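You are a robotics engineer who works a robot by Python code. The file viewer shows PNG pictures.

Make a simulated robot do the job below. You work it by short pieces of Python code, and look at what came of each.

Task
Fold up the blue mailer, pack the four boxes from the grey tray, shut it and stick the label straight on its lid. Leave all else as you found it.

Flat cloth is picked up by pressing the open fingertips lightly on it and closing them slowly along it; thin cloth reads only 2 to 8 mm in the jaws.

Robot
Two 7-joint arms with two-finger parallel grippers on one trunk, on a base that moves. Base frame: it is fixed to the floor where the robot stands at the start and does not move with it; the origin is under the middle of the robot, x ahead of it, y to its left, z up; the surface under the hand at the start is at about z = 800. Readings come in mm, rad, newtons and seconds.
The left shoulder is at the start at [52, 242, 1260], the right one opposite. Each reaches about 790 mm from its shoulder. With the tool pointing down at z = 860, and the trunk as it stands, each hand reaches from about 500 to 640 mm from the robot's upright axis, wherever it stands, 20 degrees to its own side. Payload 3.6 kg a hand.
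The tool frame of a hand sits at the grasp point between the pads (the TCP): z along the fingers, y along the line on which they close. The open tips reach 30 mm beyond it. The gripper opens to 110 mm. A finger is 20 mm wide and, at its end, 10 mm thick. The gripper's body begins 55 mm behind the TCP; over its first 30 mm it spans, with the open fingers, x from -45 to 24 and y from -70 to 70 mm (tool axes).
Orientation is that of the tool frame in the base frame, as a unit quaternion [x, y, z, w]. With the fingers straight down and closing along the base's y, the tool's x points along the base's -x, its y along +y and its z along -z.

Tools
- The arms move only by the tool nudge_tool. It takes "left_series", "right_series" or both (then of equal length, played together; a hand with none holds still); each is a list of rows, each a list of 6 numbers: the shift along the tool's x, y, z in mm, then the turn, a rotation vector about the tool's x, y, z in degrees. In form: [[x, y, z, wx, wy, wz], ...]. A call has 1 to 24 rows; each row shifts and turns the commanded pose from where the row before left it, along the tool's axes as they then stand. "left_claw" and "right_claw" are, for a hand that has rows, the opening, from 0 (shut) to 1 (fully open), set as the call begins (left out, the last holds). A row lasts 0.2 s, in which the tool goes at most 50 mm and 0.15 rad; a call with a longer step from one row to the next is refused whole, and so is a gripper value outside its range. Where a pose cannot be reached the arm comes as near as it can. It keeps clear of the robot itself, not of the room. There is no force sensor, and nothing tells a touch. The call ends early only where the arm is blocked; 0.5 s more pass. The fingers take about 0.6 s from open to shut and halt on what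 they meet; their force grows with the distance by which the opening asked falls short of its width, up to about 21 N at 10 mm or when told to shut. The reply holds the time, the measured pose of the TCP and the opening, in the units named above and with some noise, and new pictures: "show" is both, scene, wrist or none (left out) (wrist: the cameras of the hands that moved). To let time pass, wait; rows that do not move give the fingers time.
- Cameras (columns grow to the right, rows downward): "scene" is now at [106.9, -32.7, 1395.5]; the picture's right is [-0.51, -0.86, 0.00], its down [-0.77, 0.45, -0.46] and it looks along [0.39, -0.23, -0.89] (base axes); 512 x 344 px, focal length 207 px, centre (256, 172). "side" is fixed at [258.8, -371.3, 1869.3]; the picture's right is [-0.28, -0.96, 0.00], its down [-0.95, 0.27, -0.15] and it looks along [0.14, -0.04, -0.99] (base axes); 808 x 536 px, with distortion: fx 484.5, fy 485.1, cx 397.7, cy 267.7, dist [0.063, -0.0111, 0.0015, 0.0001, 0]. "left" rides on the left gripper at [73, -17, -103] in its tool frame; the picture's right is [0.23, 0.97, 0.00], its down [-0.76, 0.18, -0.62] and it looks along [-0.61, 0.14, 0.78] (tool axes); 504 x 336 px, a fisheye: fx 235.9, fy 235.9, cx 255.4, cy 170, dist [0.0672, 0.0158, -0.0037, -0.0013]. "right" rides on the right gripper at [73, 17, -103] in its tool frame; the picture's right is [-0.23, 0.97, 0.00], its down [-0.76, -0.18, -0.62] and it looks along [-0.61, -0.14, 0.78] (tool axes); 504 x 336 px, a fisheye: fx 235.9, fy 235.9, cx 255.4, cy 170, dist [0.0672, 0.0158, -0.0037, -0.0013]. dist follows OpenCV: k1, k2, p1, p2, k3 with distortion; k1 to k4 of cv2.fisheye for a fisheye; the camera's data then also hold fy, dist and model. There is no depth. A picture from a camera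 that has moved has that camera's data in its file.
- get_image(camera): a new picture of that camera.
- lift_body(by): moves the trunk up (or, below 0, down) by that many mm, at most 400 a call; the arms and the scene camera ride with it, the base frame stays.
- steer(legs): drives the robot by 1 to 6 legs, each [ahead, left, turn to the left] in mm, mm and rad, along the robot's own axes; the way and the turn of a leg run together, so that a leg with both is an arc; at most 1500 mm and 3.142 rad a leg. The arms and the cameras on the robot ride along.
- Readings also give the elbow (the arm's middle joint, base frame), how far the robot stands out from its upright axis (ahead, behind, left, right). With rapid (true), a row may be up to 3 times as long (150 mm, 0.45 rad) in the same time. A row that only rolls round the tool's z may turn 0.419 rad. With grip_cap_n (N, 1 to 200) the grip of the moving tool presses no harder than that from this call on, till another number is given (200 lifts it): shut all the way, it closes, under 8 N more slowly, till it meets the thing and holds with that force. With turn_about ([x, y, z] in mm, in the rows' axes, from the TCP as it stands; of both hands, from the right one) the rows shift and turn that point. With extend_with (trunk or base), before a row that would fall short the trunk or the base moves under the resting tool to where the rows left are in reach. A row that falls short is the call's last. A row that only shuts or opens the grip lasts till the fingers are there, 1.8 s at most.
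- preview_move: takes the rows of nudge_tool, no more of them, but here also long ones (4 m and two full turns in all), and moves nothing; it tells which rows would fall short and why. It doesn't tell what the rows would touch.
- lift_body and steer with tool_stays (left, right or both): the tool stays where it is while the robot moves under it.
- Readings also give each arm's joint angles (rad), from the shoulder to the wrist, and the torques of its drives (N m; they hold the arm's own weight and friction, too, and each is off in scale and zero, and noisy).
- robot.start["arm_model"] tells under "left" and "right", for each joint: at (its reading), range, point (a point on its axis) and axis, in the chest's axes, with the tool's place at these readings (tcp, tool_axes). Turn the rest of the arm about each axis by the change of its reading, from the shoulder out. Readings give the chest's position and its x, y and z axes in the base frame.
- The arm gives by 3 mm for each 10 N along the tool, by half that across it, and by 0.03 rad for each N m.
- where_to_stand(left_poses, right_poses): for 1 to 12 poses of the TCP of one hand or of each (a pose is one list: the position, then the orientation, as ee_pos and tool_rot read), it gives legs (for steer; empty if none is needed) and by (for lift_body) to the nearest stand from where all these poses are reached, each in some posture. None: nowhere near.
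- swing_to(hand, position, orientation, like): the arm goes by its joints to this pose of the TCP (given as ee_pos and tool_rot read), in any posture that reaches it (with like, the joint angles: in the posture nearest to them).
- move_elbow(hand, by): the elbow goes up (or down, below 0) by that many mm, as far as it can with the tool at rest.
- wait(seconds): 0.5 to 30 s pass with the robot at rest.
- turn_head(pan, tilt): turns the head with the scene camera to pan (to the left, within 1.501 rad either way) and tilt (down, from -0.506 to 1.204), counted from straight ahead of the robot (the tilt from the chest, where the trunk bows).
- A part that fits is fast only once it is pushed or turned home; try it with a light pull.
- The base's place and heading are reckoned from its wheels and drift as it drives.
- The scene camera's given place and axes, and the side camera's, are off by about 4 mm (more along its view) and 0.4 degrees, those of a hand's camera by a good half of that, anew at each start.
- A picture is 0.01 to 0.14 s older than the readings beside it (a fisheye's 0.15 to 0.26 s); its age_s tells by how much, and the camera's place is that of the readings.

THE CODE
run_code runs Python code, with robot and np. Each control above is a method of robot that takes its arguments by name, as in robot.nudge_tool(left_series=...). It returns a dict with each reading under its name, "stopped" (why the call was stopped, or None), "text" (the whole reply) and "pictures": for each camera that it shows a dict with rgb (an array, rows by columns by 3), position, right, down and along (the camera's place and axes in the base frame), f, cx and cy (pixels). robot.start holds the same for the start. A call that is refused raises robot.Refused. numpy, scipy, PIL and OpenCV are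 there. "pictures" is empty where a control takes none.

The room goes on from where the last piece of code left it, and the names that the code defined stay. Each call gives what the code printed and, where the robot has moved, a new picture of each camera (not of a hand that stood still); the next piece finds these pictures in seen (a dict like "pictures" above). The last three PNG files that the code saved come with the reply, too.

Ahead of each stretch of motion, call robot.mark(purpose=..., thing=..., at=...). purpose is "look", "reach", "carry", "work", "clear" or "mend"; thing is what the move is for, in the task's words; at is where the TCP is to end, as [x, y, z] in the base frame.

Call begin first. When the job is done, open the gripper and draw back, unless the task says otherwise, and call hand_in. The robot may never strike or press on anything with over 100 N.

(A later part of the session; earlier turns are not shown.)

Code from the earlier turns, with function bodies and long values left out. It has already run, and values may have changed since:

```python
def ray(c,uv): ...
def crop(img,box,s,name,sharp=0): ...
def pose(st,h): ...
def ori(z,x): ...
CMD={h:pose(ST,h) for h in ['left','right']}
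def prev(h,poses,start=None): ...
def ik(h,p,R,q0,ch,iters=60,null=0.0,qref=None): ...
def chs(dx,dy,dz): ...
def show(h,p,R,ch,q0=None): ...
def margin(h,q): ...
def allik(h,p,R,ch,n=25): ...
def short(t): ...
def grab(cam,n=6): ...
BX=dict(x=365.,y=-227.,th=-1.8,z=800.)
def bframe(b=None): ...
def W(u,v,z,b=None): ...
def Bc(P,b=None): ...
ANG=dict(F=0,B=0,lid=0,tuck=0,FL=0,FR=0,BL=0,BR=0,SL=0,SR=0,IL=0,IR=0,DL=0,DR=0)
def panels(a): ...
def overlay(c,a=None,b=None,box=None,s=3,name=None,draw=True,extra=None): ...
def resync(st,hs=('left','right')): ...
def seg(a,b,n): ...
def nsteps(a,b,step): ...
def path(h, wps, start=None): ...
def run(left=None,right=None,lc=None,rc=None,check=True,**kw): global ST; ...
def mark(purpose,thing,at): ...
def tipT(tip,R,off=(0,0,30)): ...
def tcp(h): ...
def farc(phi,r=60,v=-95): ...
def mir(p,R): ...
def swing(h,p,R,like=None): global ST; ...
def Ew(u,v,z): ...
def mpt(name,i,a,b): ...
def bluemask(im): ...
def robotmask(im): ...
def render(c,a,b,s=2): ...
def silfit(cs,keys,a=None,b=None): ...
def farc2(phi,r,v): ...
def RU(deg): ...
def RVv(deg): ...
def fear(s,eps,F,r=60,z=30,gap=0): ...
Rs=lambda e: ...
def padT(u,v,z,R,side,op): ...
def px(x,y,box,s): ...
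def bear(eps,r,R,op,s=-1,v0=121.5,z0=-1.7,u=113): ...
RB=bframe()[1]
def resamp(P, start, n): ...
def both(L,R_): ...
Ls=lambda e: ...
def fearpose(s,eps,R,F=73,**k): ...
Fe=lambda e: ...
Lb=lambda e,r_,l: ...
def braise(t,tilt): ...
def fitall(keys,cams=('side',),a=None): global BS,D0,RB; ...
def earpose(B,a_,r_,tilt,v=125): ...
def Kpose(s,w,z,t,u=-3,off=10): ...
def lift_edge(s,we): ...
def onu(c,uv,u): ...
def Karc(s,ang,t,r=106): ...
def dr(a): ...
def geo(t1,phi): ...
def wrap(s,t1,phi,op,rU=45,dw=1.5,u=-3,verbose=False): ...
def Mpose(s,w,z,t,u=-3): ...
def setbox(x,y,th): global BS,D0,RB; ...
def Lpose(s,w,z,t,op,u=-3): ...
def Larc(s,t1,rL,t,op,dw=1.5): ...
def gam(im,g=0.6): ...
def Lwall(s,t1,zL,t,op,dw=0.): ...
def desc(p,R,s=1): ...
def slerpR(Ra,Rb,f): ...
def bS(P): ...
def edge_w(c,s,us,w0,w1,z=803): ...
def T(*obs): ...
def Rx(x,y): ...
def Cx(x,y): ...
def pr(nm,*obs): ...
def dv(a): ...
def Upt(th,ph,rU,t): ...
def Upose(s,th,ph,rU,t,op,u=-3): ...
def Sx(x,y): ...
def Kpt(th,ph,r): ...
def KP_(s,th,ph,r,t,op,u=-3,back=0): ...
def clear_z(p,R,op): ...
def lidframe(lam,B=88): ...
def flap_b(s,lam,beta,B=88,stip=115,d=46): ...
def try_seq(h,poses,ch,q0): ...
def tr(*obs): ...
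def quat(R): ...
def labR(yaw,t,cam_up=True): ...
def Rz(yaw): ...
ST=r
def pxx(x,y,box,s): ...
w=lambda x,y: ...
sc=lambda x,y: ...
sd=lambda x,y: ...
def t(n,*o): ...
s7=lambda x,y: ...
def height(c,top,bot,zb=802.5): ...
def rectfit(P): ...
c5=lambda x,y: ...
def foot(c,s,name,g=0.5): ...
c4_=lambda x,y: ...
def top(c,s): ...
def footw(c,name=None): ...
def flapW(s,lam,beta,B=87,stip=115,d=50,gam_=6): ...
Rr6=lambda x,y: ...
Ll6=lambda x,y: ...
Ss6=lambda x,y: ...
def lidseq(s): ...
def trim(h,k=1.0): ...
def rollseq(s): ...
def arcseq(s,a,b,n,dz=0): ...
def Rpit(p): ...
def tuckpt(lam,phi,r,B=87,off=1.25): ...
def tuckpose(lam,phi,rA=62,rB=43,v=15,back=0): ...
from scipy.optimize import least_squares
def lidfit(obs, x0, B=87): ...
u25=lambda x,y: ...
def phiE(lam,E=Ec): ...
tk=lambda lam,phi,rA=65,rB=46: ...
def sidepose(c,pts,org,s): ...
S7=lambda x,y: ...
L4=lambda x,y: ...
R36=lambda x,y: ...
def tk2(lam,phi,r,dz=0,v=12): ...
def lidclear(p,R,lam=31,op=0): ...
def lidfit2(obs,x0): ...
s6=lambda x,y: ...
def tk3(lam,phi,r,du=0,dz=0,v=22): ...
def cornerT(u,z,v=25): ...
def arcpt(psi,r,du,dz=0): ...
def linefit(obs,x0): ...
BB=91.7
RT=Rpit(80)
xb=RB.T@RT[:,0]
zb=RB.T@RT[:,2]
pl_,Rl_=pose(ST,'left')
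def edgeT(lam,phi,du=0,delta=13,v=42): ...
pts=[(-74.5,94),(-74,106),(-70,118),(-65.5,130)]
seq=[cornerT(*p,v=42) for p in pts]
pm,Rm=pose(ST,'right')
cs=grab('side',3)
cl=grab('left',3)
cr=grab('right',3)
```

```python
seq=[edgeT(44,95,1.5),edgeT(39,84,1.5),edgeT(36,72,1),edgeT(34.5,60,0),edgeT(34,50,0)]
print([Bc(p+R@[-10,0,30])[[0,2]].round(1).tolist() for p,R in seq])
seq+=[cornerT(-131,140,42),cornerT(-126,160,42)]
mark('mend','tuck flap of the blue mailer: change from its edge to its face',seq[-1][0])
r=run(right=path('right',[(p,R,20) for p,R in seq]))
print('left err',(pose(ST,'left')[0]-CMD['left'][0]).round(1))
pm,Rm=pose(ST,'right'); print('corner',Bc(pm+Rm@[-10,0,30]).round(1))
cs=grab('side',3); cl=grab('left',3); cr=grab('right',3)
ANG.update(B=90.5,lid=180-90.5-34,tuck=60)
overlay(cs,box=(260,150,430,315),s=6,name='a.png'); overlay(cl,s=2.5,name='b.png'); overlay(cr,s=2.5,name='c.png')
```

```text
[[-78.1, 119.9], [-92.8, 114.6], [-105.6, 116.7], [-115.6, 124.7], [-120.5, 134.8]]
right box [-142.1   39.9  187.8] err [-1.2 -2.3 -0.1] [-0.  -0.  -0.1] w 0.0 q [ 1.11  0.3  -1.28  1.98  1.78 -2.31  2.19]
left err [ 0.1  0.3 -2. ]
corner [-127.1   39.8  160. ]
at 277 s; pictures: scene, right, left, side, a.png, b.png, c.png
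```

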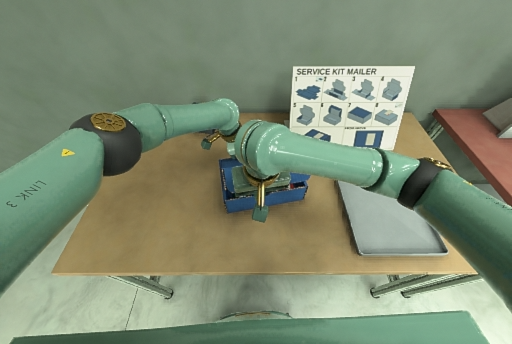

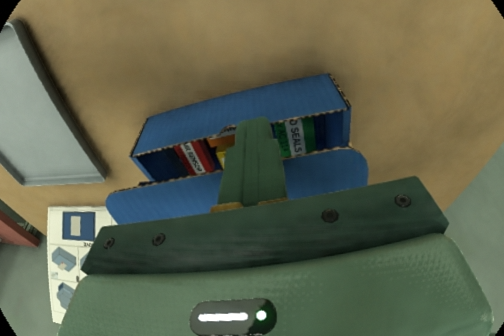

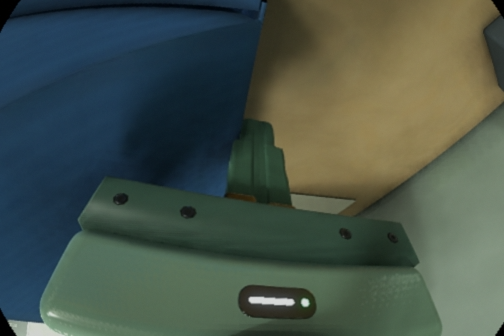

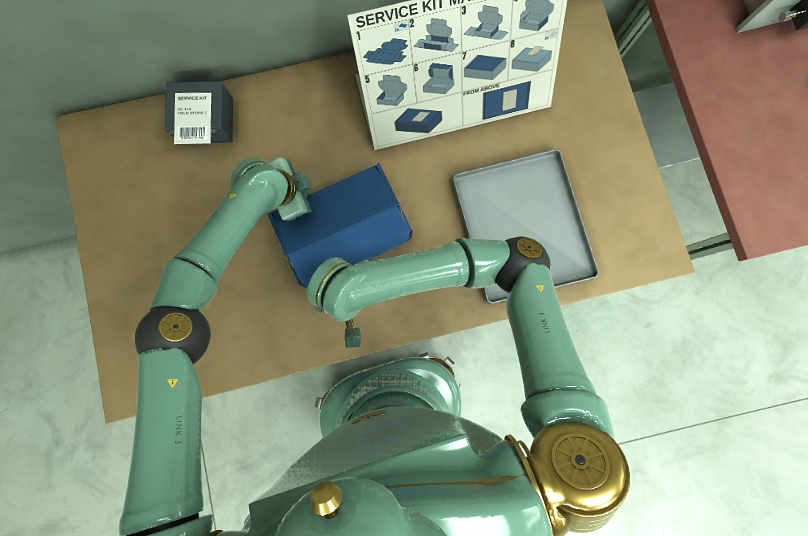

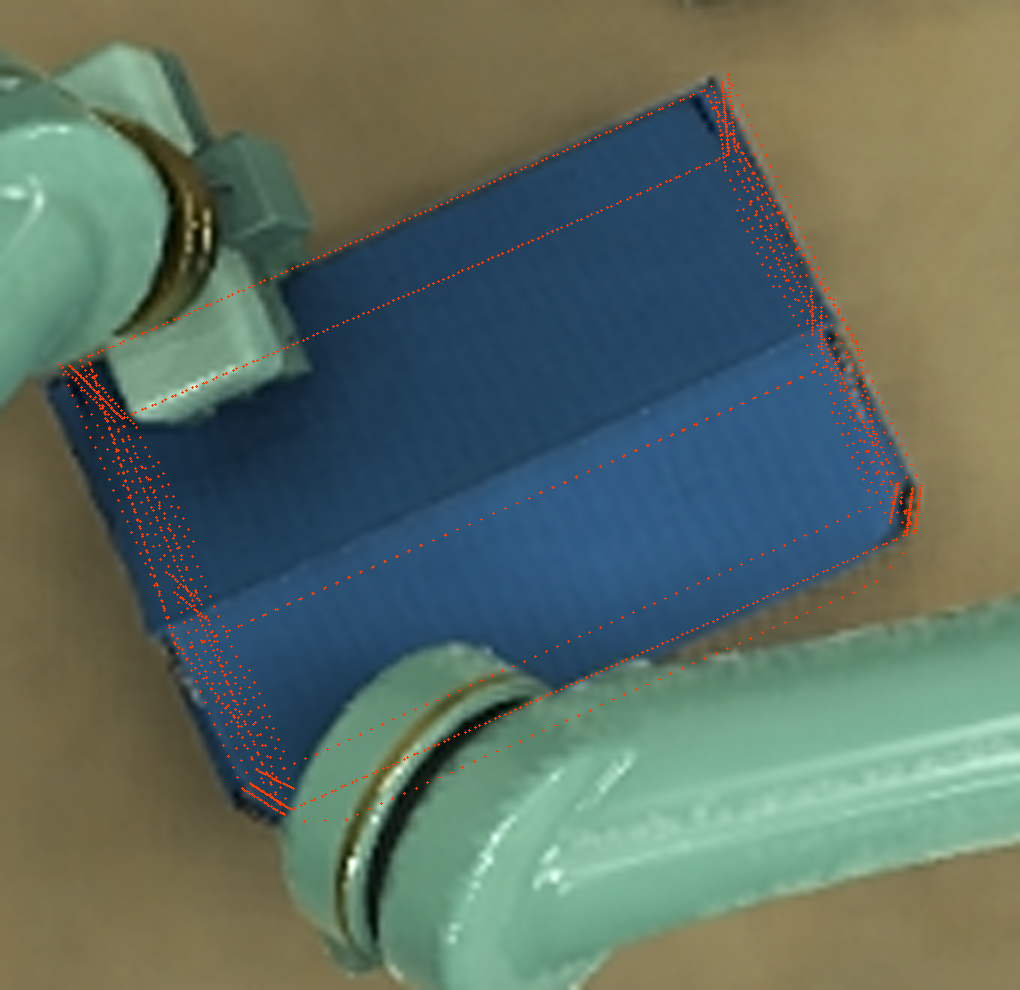

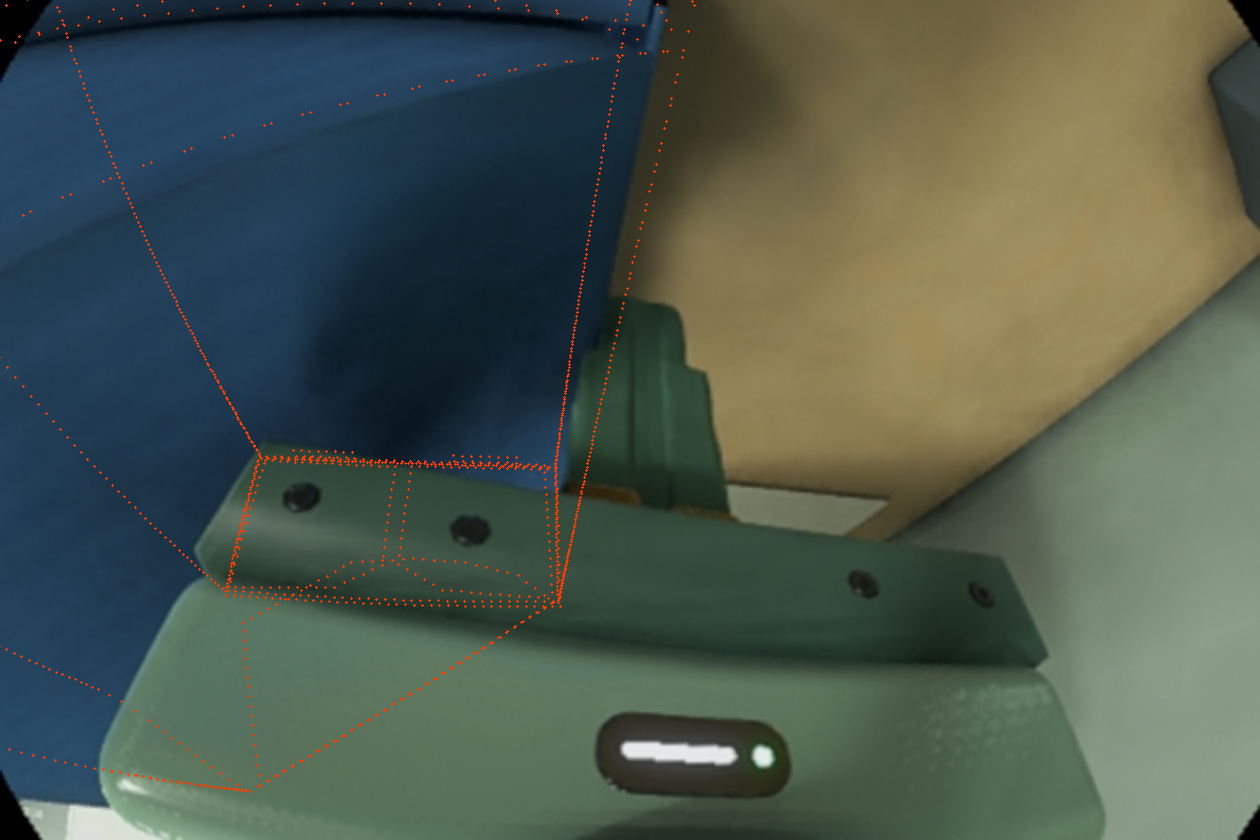

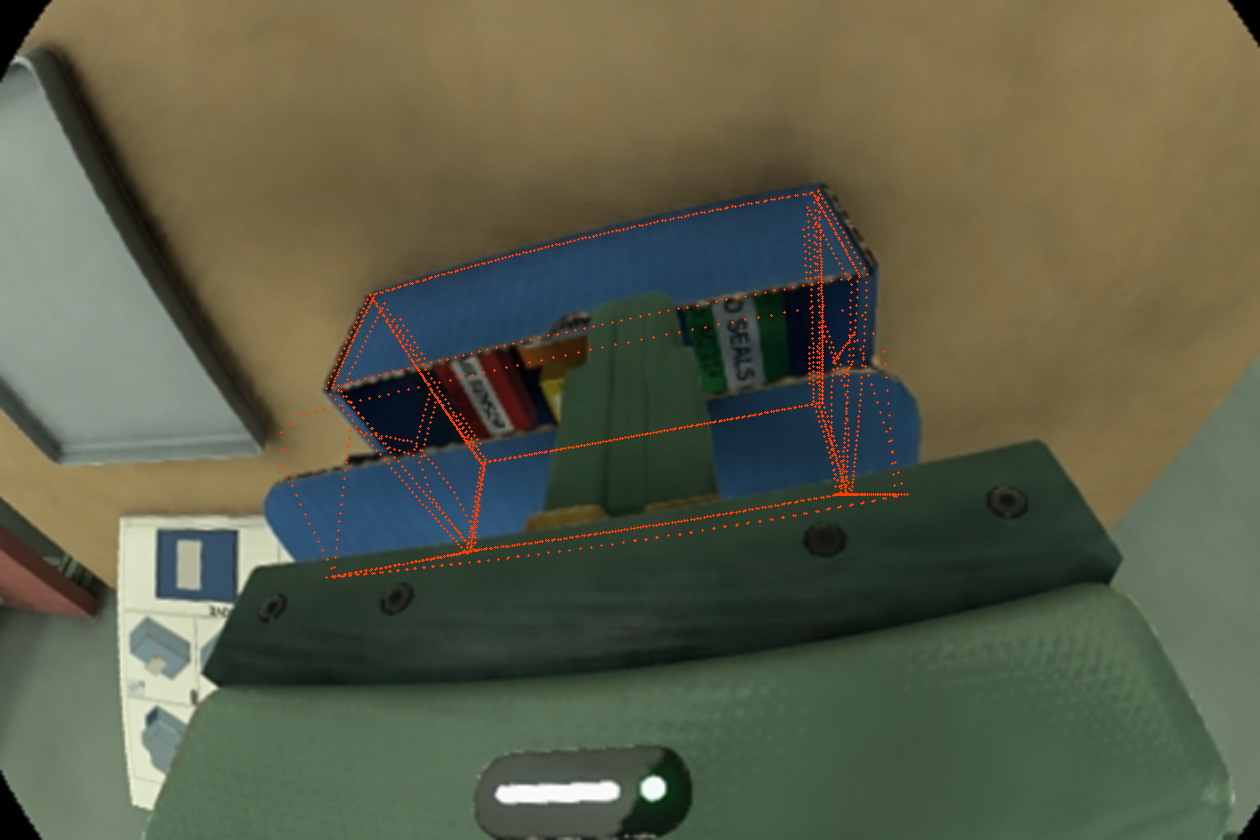

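```python
sp=sidepose(cs,[(47,392),(716,78),(918,485),(236,803)],(260,150),6); print(sp)
setbox(sp[0][0]+0.8,sp[0][1]-1.6,(sp[1]+sp[2])/2-0.25); print(BX); BB=90
print('tip',linefit([(cr,u25(450,449)),(cr,u25(800,381)),(cs,s6(780,596)),(cs,s6(700,633))],[-110,150]))
f=lidfit2([(cr,u25(450,449),'tip'),(cr,u25(800,381),'tip'),(cs,s6(780,596),'tip'),(cs,s6(700,633),'tip'),(cs,s6(300,573),'crease'),(cs,s6(750,362),'crease'),(cs,s6(150,632),'cL'),(cs,s6(835,326),'cR')],[39,63]); print(f)
print('wall top',linefit([(cr,u25(450,361)),(cr,u25(800,284)),(cs,s6(900,497))],[-82,78]))
pl_,Rl_=pose(ST,'left'); print('left tip',Bc(pl_+30*Rl_[:,2]).round(1))
```

```text
(array([ 529.7, -323.7,  879. ]), np.float64(9.73), np.float64(9.64), np.float64(162.2), np.float64(259.2))
{'x': np.float64(530.5), 'y': np.float64(-325.3), 'th': np.float64(9.435), 'z': 801.0}
tip (array([-112.1,  164. ]), array([ 0.1, -0.1,  0.1, -0.1]))
(array([34.7, 38.6,  9.5,  3. ]), array([ 0.1, -0.1, -0. , -0.2,  0.9,  0.2,  0.5, -1.9, -0.2, -0.3,  1.1,
       -0.2,  0.3]))
wall top (array([-84.5,  85.3]), array([ 0.1, -0.1, -0. ]))
left tip [93.6 36.5 61. ]
at 277 s; pictures: none, as the robot has not moved
```

```python
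cc=grab('scene',4)
csx=dict(cs,position=cs['position']+[0.8,-1.6,0])
def lidfit3(obs,x0,du=-1):
    def res(x):
        out=[]
        for c,uv,k in obs:
            P=tuckpt(x[0],x[1],72 if k=='tip' else 0,BB,1.0)+[du,0,0]
            A,Bb=W(*(P+[0,-50,0])),W(*(P+[0,50,0])); d=ray(c,uv); n=np.cross(d,Bb-A); n/=np.linalg.norm(n); out.append((A-c['position'])@n)
        return out
    s=least_squares(res,list(x0)); return s.x.round(1),np.round(s.fun,1)
f=lidfit3([(cr,u25(450,449),'tip'),(cr,u25(800,381),'tip'),(csx,s6(780,596),'tip'),(csx,s6(700,633),'tip'),(csx,s6(300,573),'crease'),(csx,s6(750,362),'crease')],[39,63]); print(f,tuckpt(*f[0],72,BB,0))
ANG.update(B=90.5,lid=180-90.5-f[0][0],tuck=f[0][1])
overlay(cc,box=(200,130,330,225),s=8,name='a.png'); overlay(cr,s=2.5,name='c.png'); overlay(csx,box=(260,150,430,315),s=6,name='b.png')
```

```text
(array([39.8, 52.7]), array([ 0. , -0.2, -0.8, -1. ,  1.3,  0.6])) [-111.42402799    0.          163.32348872]
at 277 s; pictures: a.png, c.png, b.png
```

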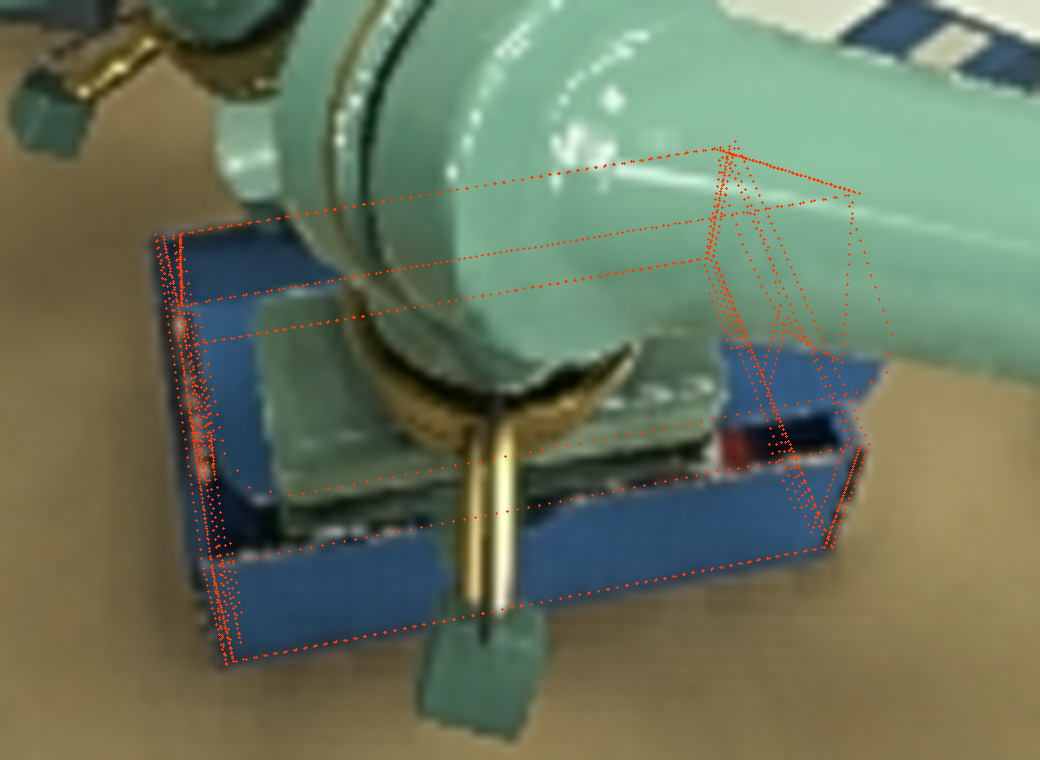

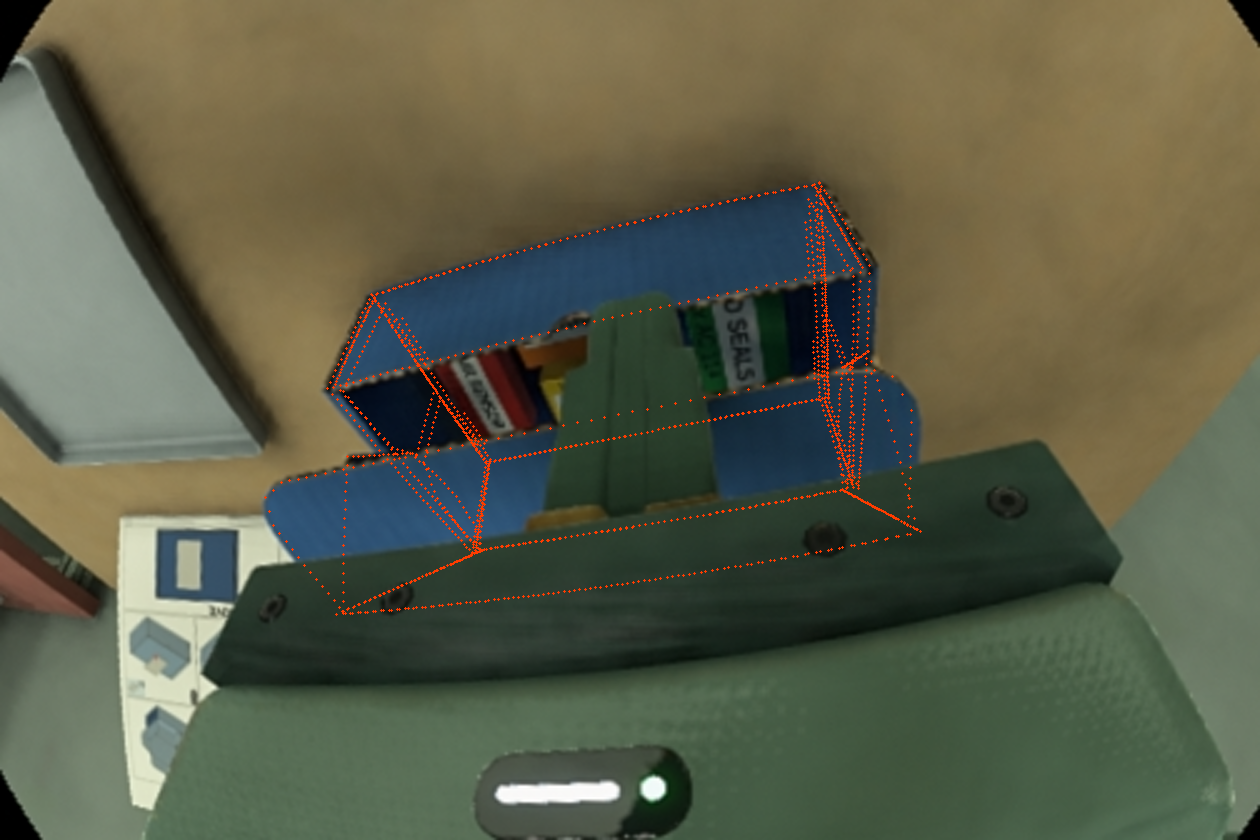

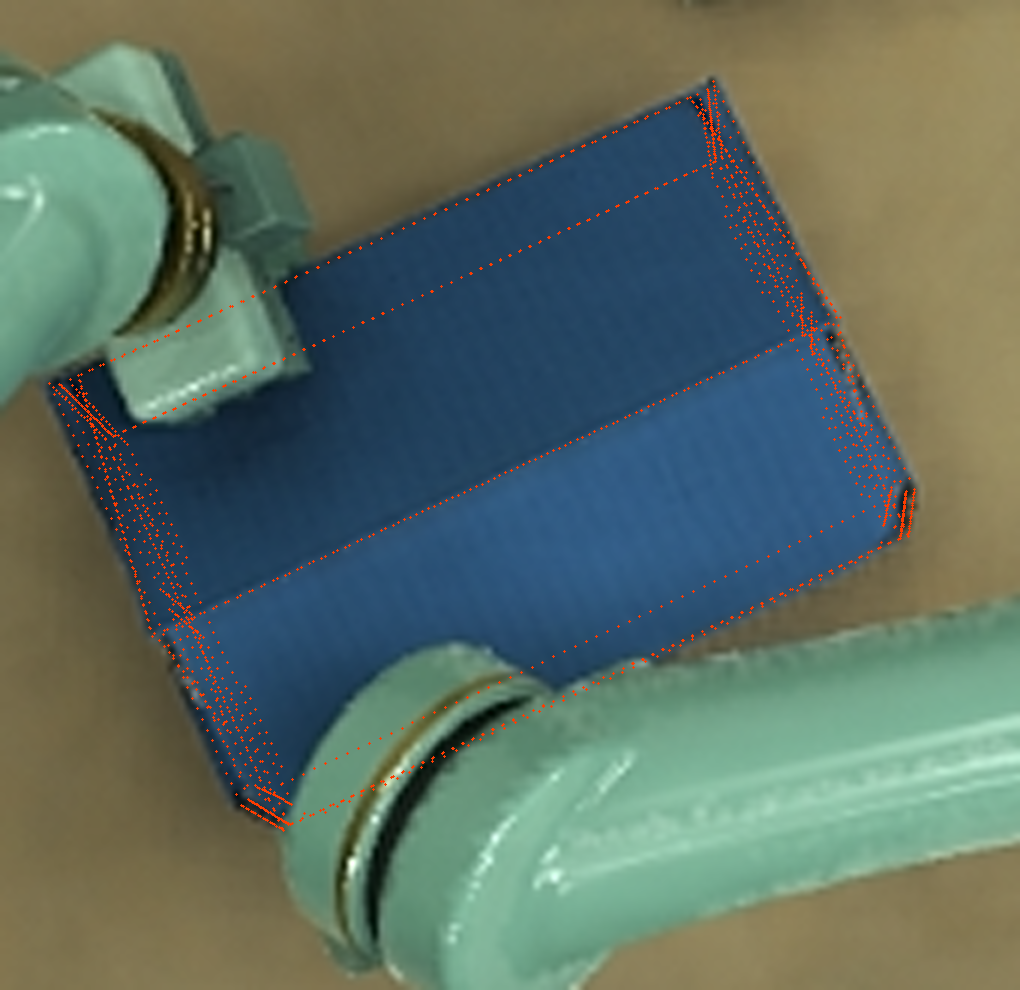

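```python
RT=Rpit(80); xb=RB.T@RT[:,0]; zb=RB.T@RT[:,2]; BB=90.7
t4=lambda lam,phi,du,r=44: tk3(lam,phi,r,du,v=38)
seq=[cornerT(-121,176,39),cornerT(-90,177,38),t4(38.5,55,0,45),t4(36.5,62,0.5),t4(35,71,1),t4(34,81,1.5),t4(33,92,2.5),t4(32,101,3),t4(30.5,108,3.5)]
print([Bc(p+R@[-10,0,30])[[0,2]].round(1).tolist() for p,R in seq])
mark('work','tuck flap of the blue mailer: fold it in and lead it behind the front wall',t4(19,105,3)[0])
r=run(right=path('right',[(p,R,32 if i<2 else 13) for i,(p,R) in enumerate(seq)]))
print('left err',(pose(ST,'left')[0]-CMD['left'][0]).round(1))
pm,Rm=pose(ST,'right'); print('corner',Bc(pm+Rm@[-10,0,30]).round(1))
cs=grab('side',3); cl=grab('left',3); cr=grab('right',3); csx=dict(cs,position=cs['position']+[0.8,-1.6,0])
ANG.update(B=90,lid=180-90-30.5,tuck=108)
overlay(csx,box=(260,150,430,315),s=6,name='a.png'); overlay(cr,s=2.5,name='c.png')
```

```text
[[-120.5, 176.1], [-89.5, 177.1], [-87.5, 165.1], [-87.1, 154.4], [-85.1, 144.0], [-80.8, 135.2], [-74.2, 127.2], [-68.4, 121.3], [-63.8, 115.6]]
right box [-81.1  37.6 143.3] err [-2.2 -0.8 -0.2] [-0.3  0.4 -0.1] w 0.0 q [ 0.98  0.22 -1.16  1.7   1.54 -2.18  1.82]
left err [ 1.6  1.1 -0.1]
corner [-66.3  37.5 115.4]
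at 279 s; pictures: scene, right, side, a.png, c.png
```

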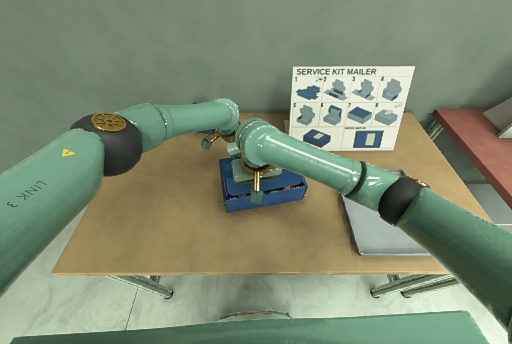

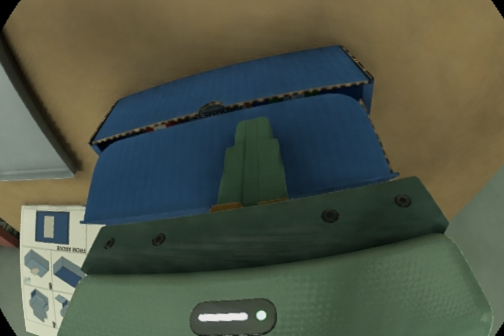

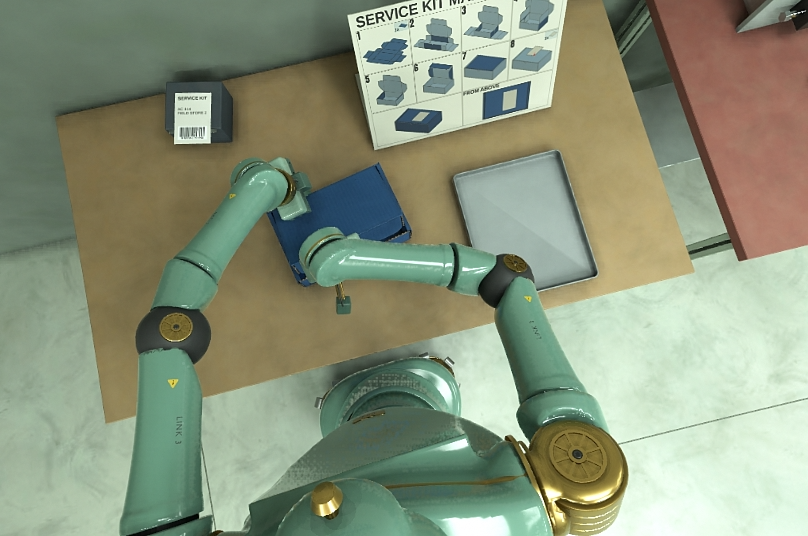

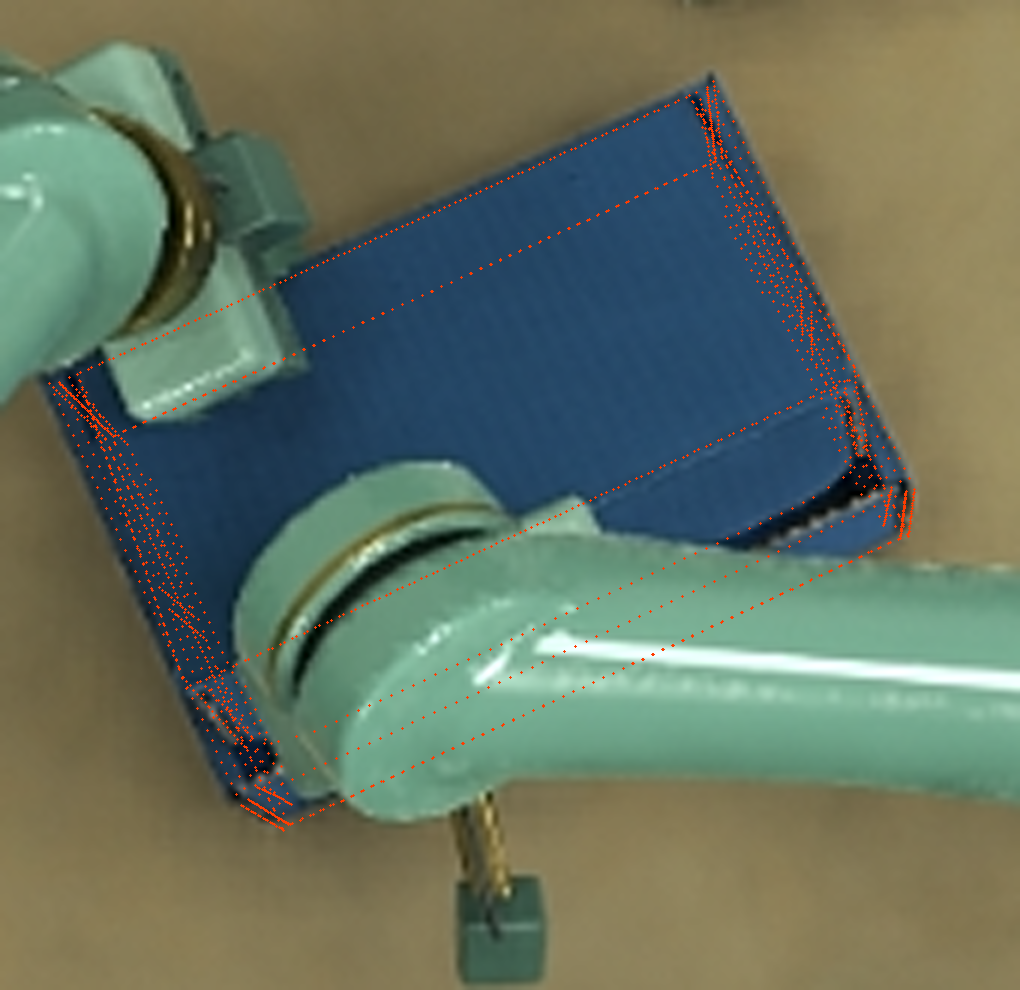

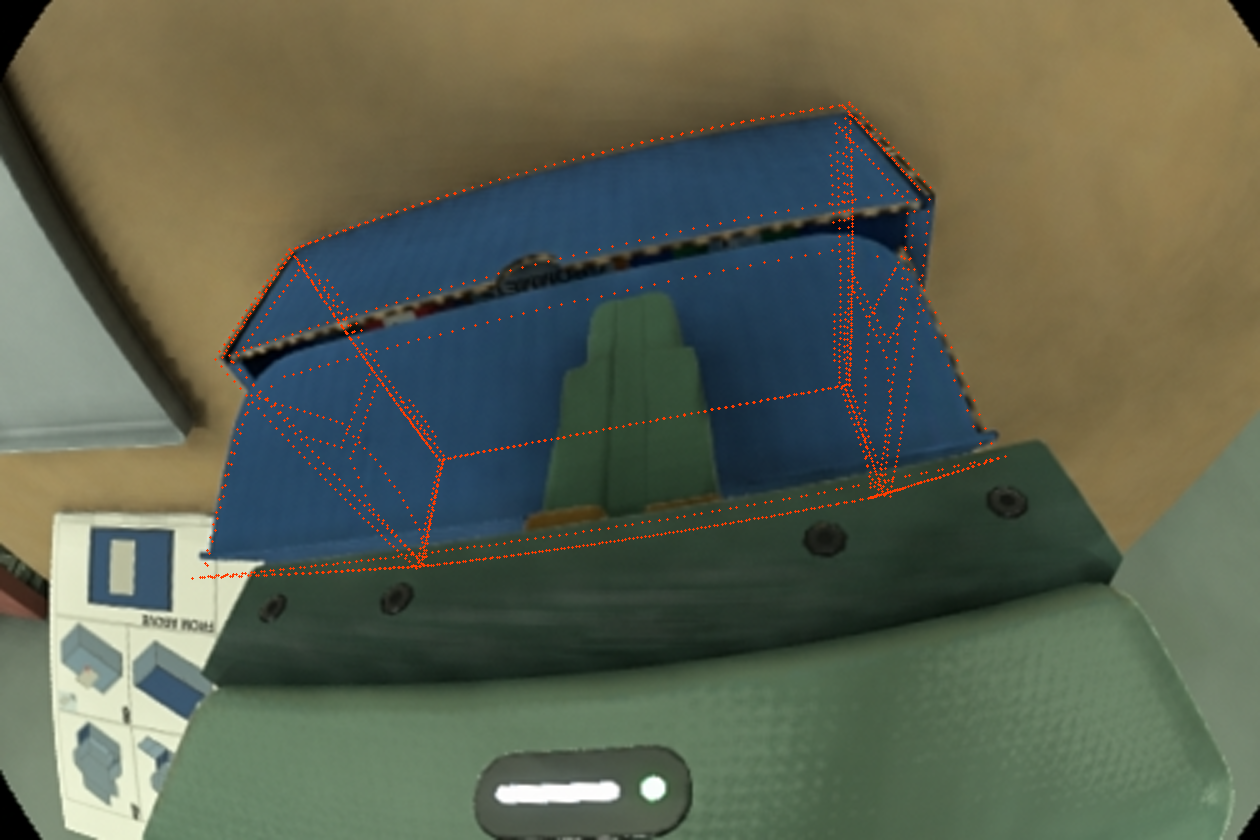

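```python
import inspect
cs=grab('side'); cc=grab('scene'); cr=grab('right'); cl=grab('left')
crop(cs['rgb'],(300,0,620,260),3,'a.png',0.5)
crop(cr['rgb'],(0,0,504,336),2,'b.png',0.3)
crop(cc['rgb'],(150,60,400,260),4,'c.png',0.5)
print(Bc(pose(ST,'right')[0]), xb, zb)
```

```text
[-81.13240373  37.60868337 143.3       ] [-9.84807753e-01  3.22541127e-17 -1.73648178e-01] [ 1.73648178e-01  1.92652542e-18 -9.84807753e-01]
at 279 s; pictures: a.png, b.png, c.png
```

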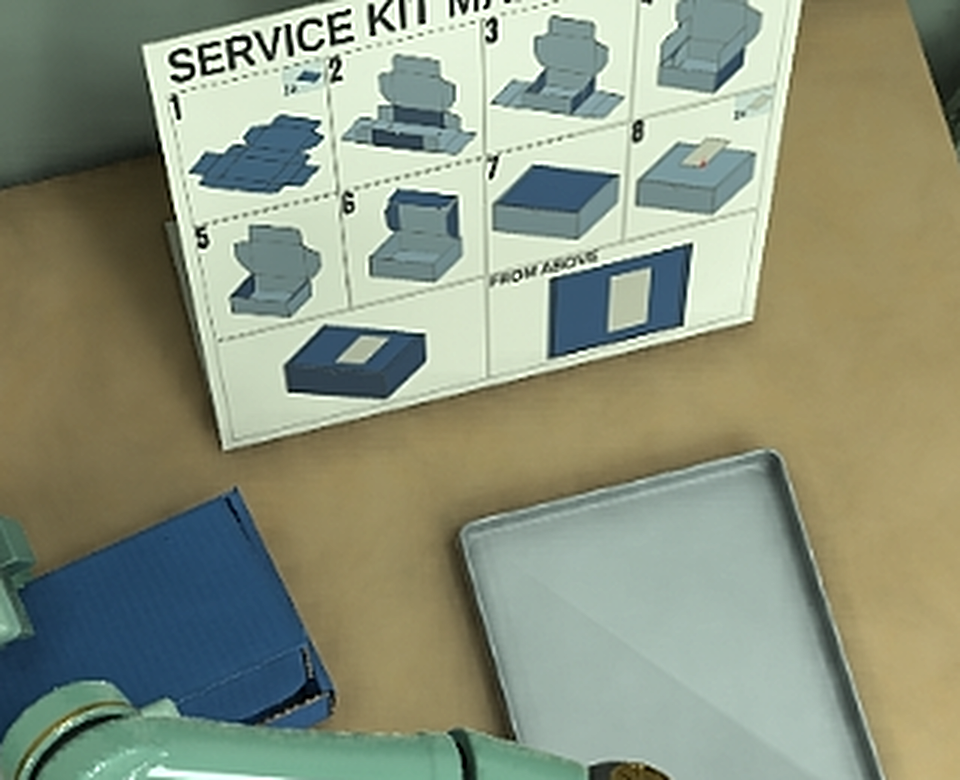

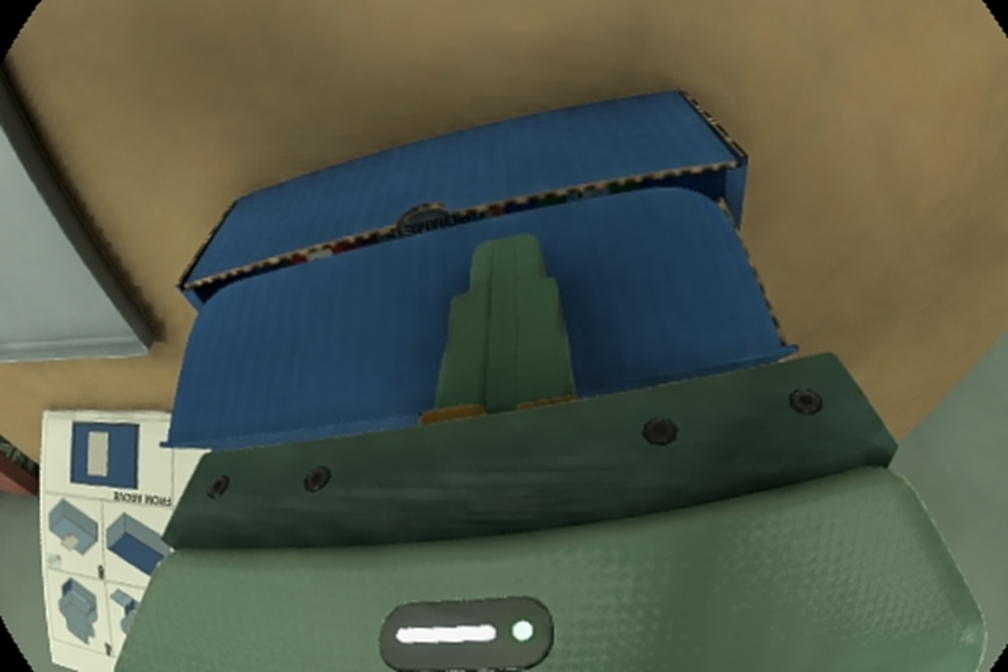

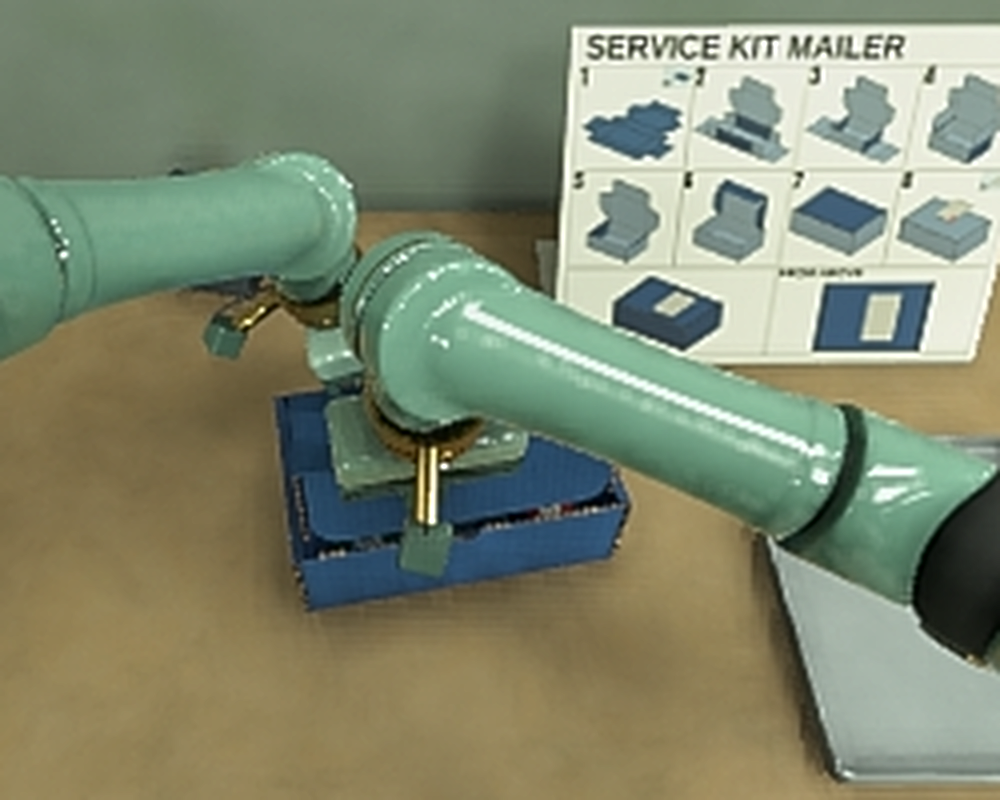

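```python
for lam,phi in [(28,107),(26,107),(24,107),(22,106),(20,105),(18,104),(16,103),(14,102)]:
    print(lam,phi,'corner',tuckpt(lam,phi,39,BB).round(1),'edge',tuckpt(lam,phi,72,BB).round(1),'crease',tuckpt(lam,phi,0,BB).round(1), 'TCP',Bc(tk3(lam,phi,39,3.5,v=38)[0]).round(1))
print(Bc(CMD['right'][0]))
```

```text
28 107 corner [-69.1   0.  114.1] edge [-75.4   0.   81.7] crease [-61.7   0.  152.4] TCP [-80.2  38.  142. ]
26 107 corner [-70.3   0.  108.9] edge [-75.5   0.   76.3] crease [-64.2   0.  147.4] TCP [-81.4  38.  136.8]
24 107 corner [-71.3   0.  103.6] edge [-75.4   0.   70.9] crease [-66.6   0.  142.3] TCP [-82.4  38.  131.5]
22 106 corner [-72.8   0.   98.4] edge [-76.3   0.   65.6] crease [-68.8   0.  137.2] TCP [-83.9  38.  126.3]
20 105 corner [-74.2   0.   93.1] edge [-77.    0.   60.2] crease [-70.8   0.  132. ] TCP [-85.2  38.  121. ]
18 104 corner [-75.3   0.   87.8] edge [-77.6   0.   54.8] crease [-72.6   0.  126.7] TCP [-86.4  38.  115.7]
16 103 corner [-76.3   0.   82.4] edge [-78.    0.   49.4] crease [-74.2   0.  121.3] TCP [-87.3  38.  110.3]
14 102 corner [-77.    0.   76.9] edge [-78.2   0.   44. ] crease [-75.7   0.  115.9] TCP [-88.1  38.  104.8]
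[-78.88305726  38.         143.45470007]
at 279 s; pictures: none, as the robot has not moved
```

```python
wps=[(*tk3(l,p,39,4.3,0.8,v=38),4) for l,p in [(26,107),(24,107),(22,106.5)]]
mark('work','tuck the lid of the blue mailer in',wps[-1][0])
run(right=path('right',wps))
cs=grab('side'); cc=grab('scene'); cr=grab('right')
crop(cr['rgb'],(50,0,450,260),3,'b.png',0.3)
crop(cc['rgb'],(190,130,340,240),6,'c.png',0.5)
```

```text
right box [-84.7  37.5 127.4] err [-1.8 -0.8  0.4] [-0.2  0.1 -0.1] w 0.0 q [ 0.95  0.22 -1.17  1.69  1.48 -2.14  1.79]
at 280 s; pictures: scene, right, side, b.png, c.png
```

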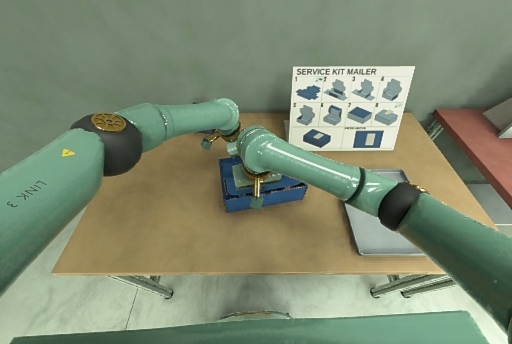

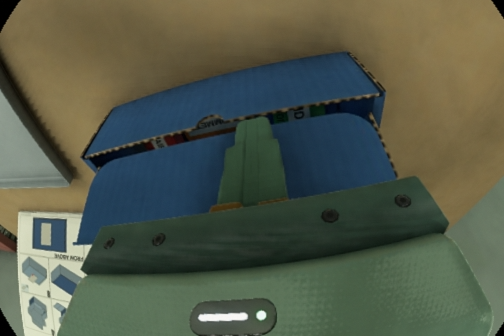

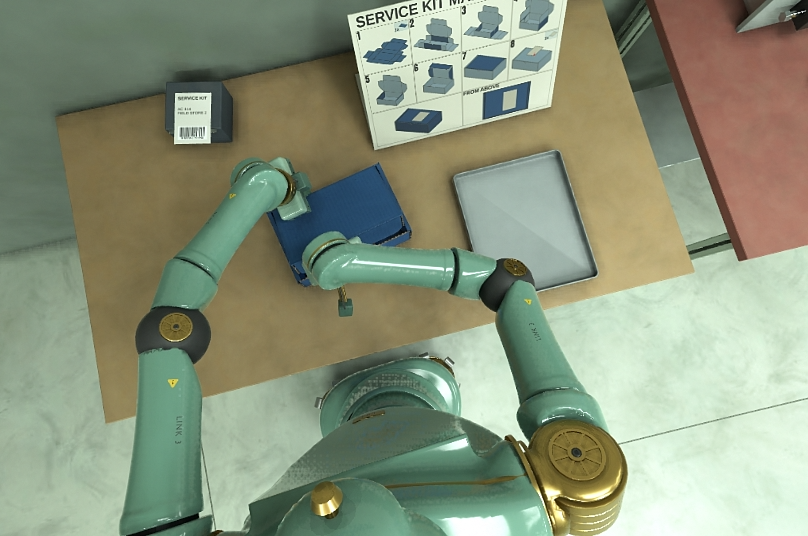

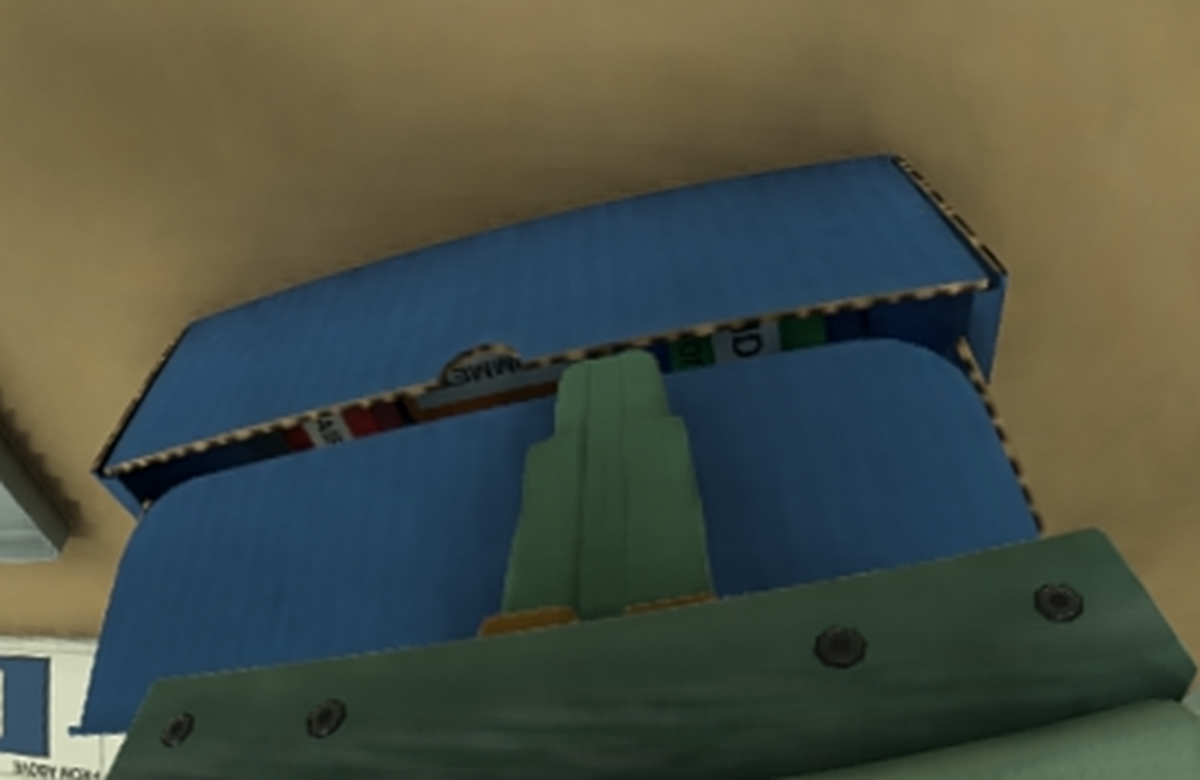

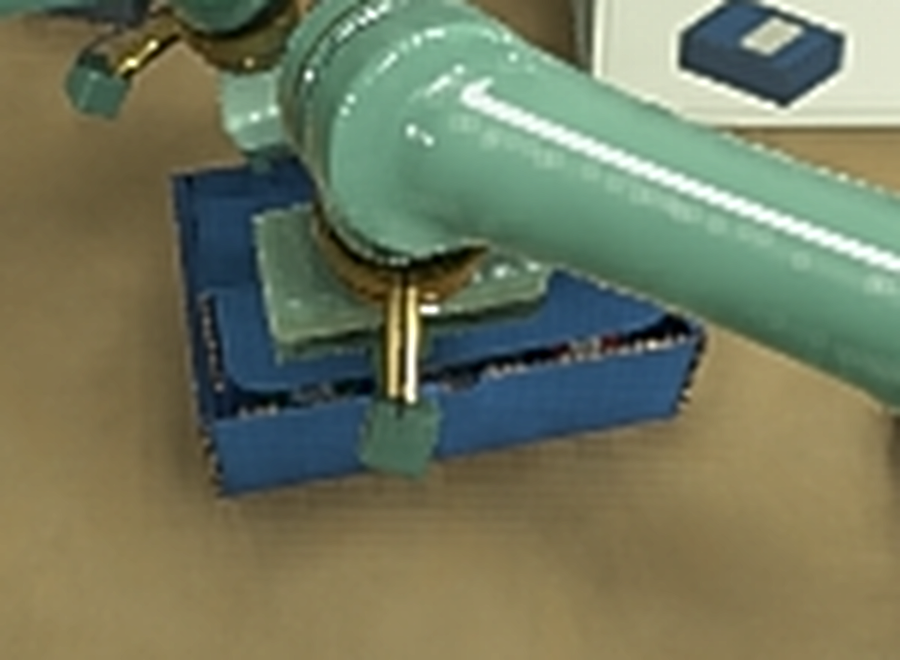

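```python
wps=[(*tk3(l,p,39,4.0,0.8,v=38),5) for l,p in [(20,105),(18.3,104),(16.7,103)]]
mark('work','tuck the lid of the blue mailer in',wps[-1][0])
run(right=path('right',wps))
cs=grab('side'); cc=grab('scene'); cr=grab('right')
crop(cr['rgb'],(50,0,450,260),3,'b.png',0.3)
crop(cc['rgb'],(190,130,340,240),6,'c.png',0.5)
crop(cs['rgb'],(240,130,440,320),5,'a.png',0.5)
```

```text
right box [-87.2  36.  113.3] err [-0.1 -2.1  0.3] [-0.3  0.2 -0.1] w 0.0 q [ 0.92  0.23 -1.18  1.68  1.42 -2.1   1.76]
at 282 s; pictures: scene, right, side, b.png, c.png, a.png
```

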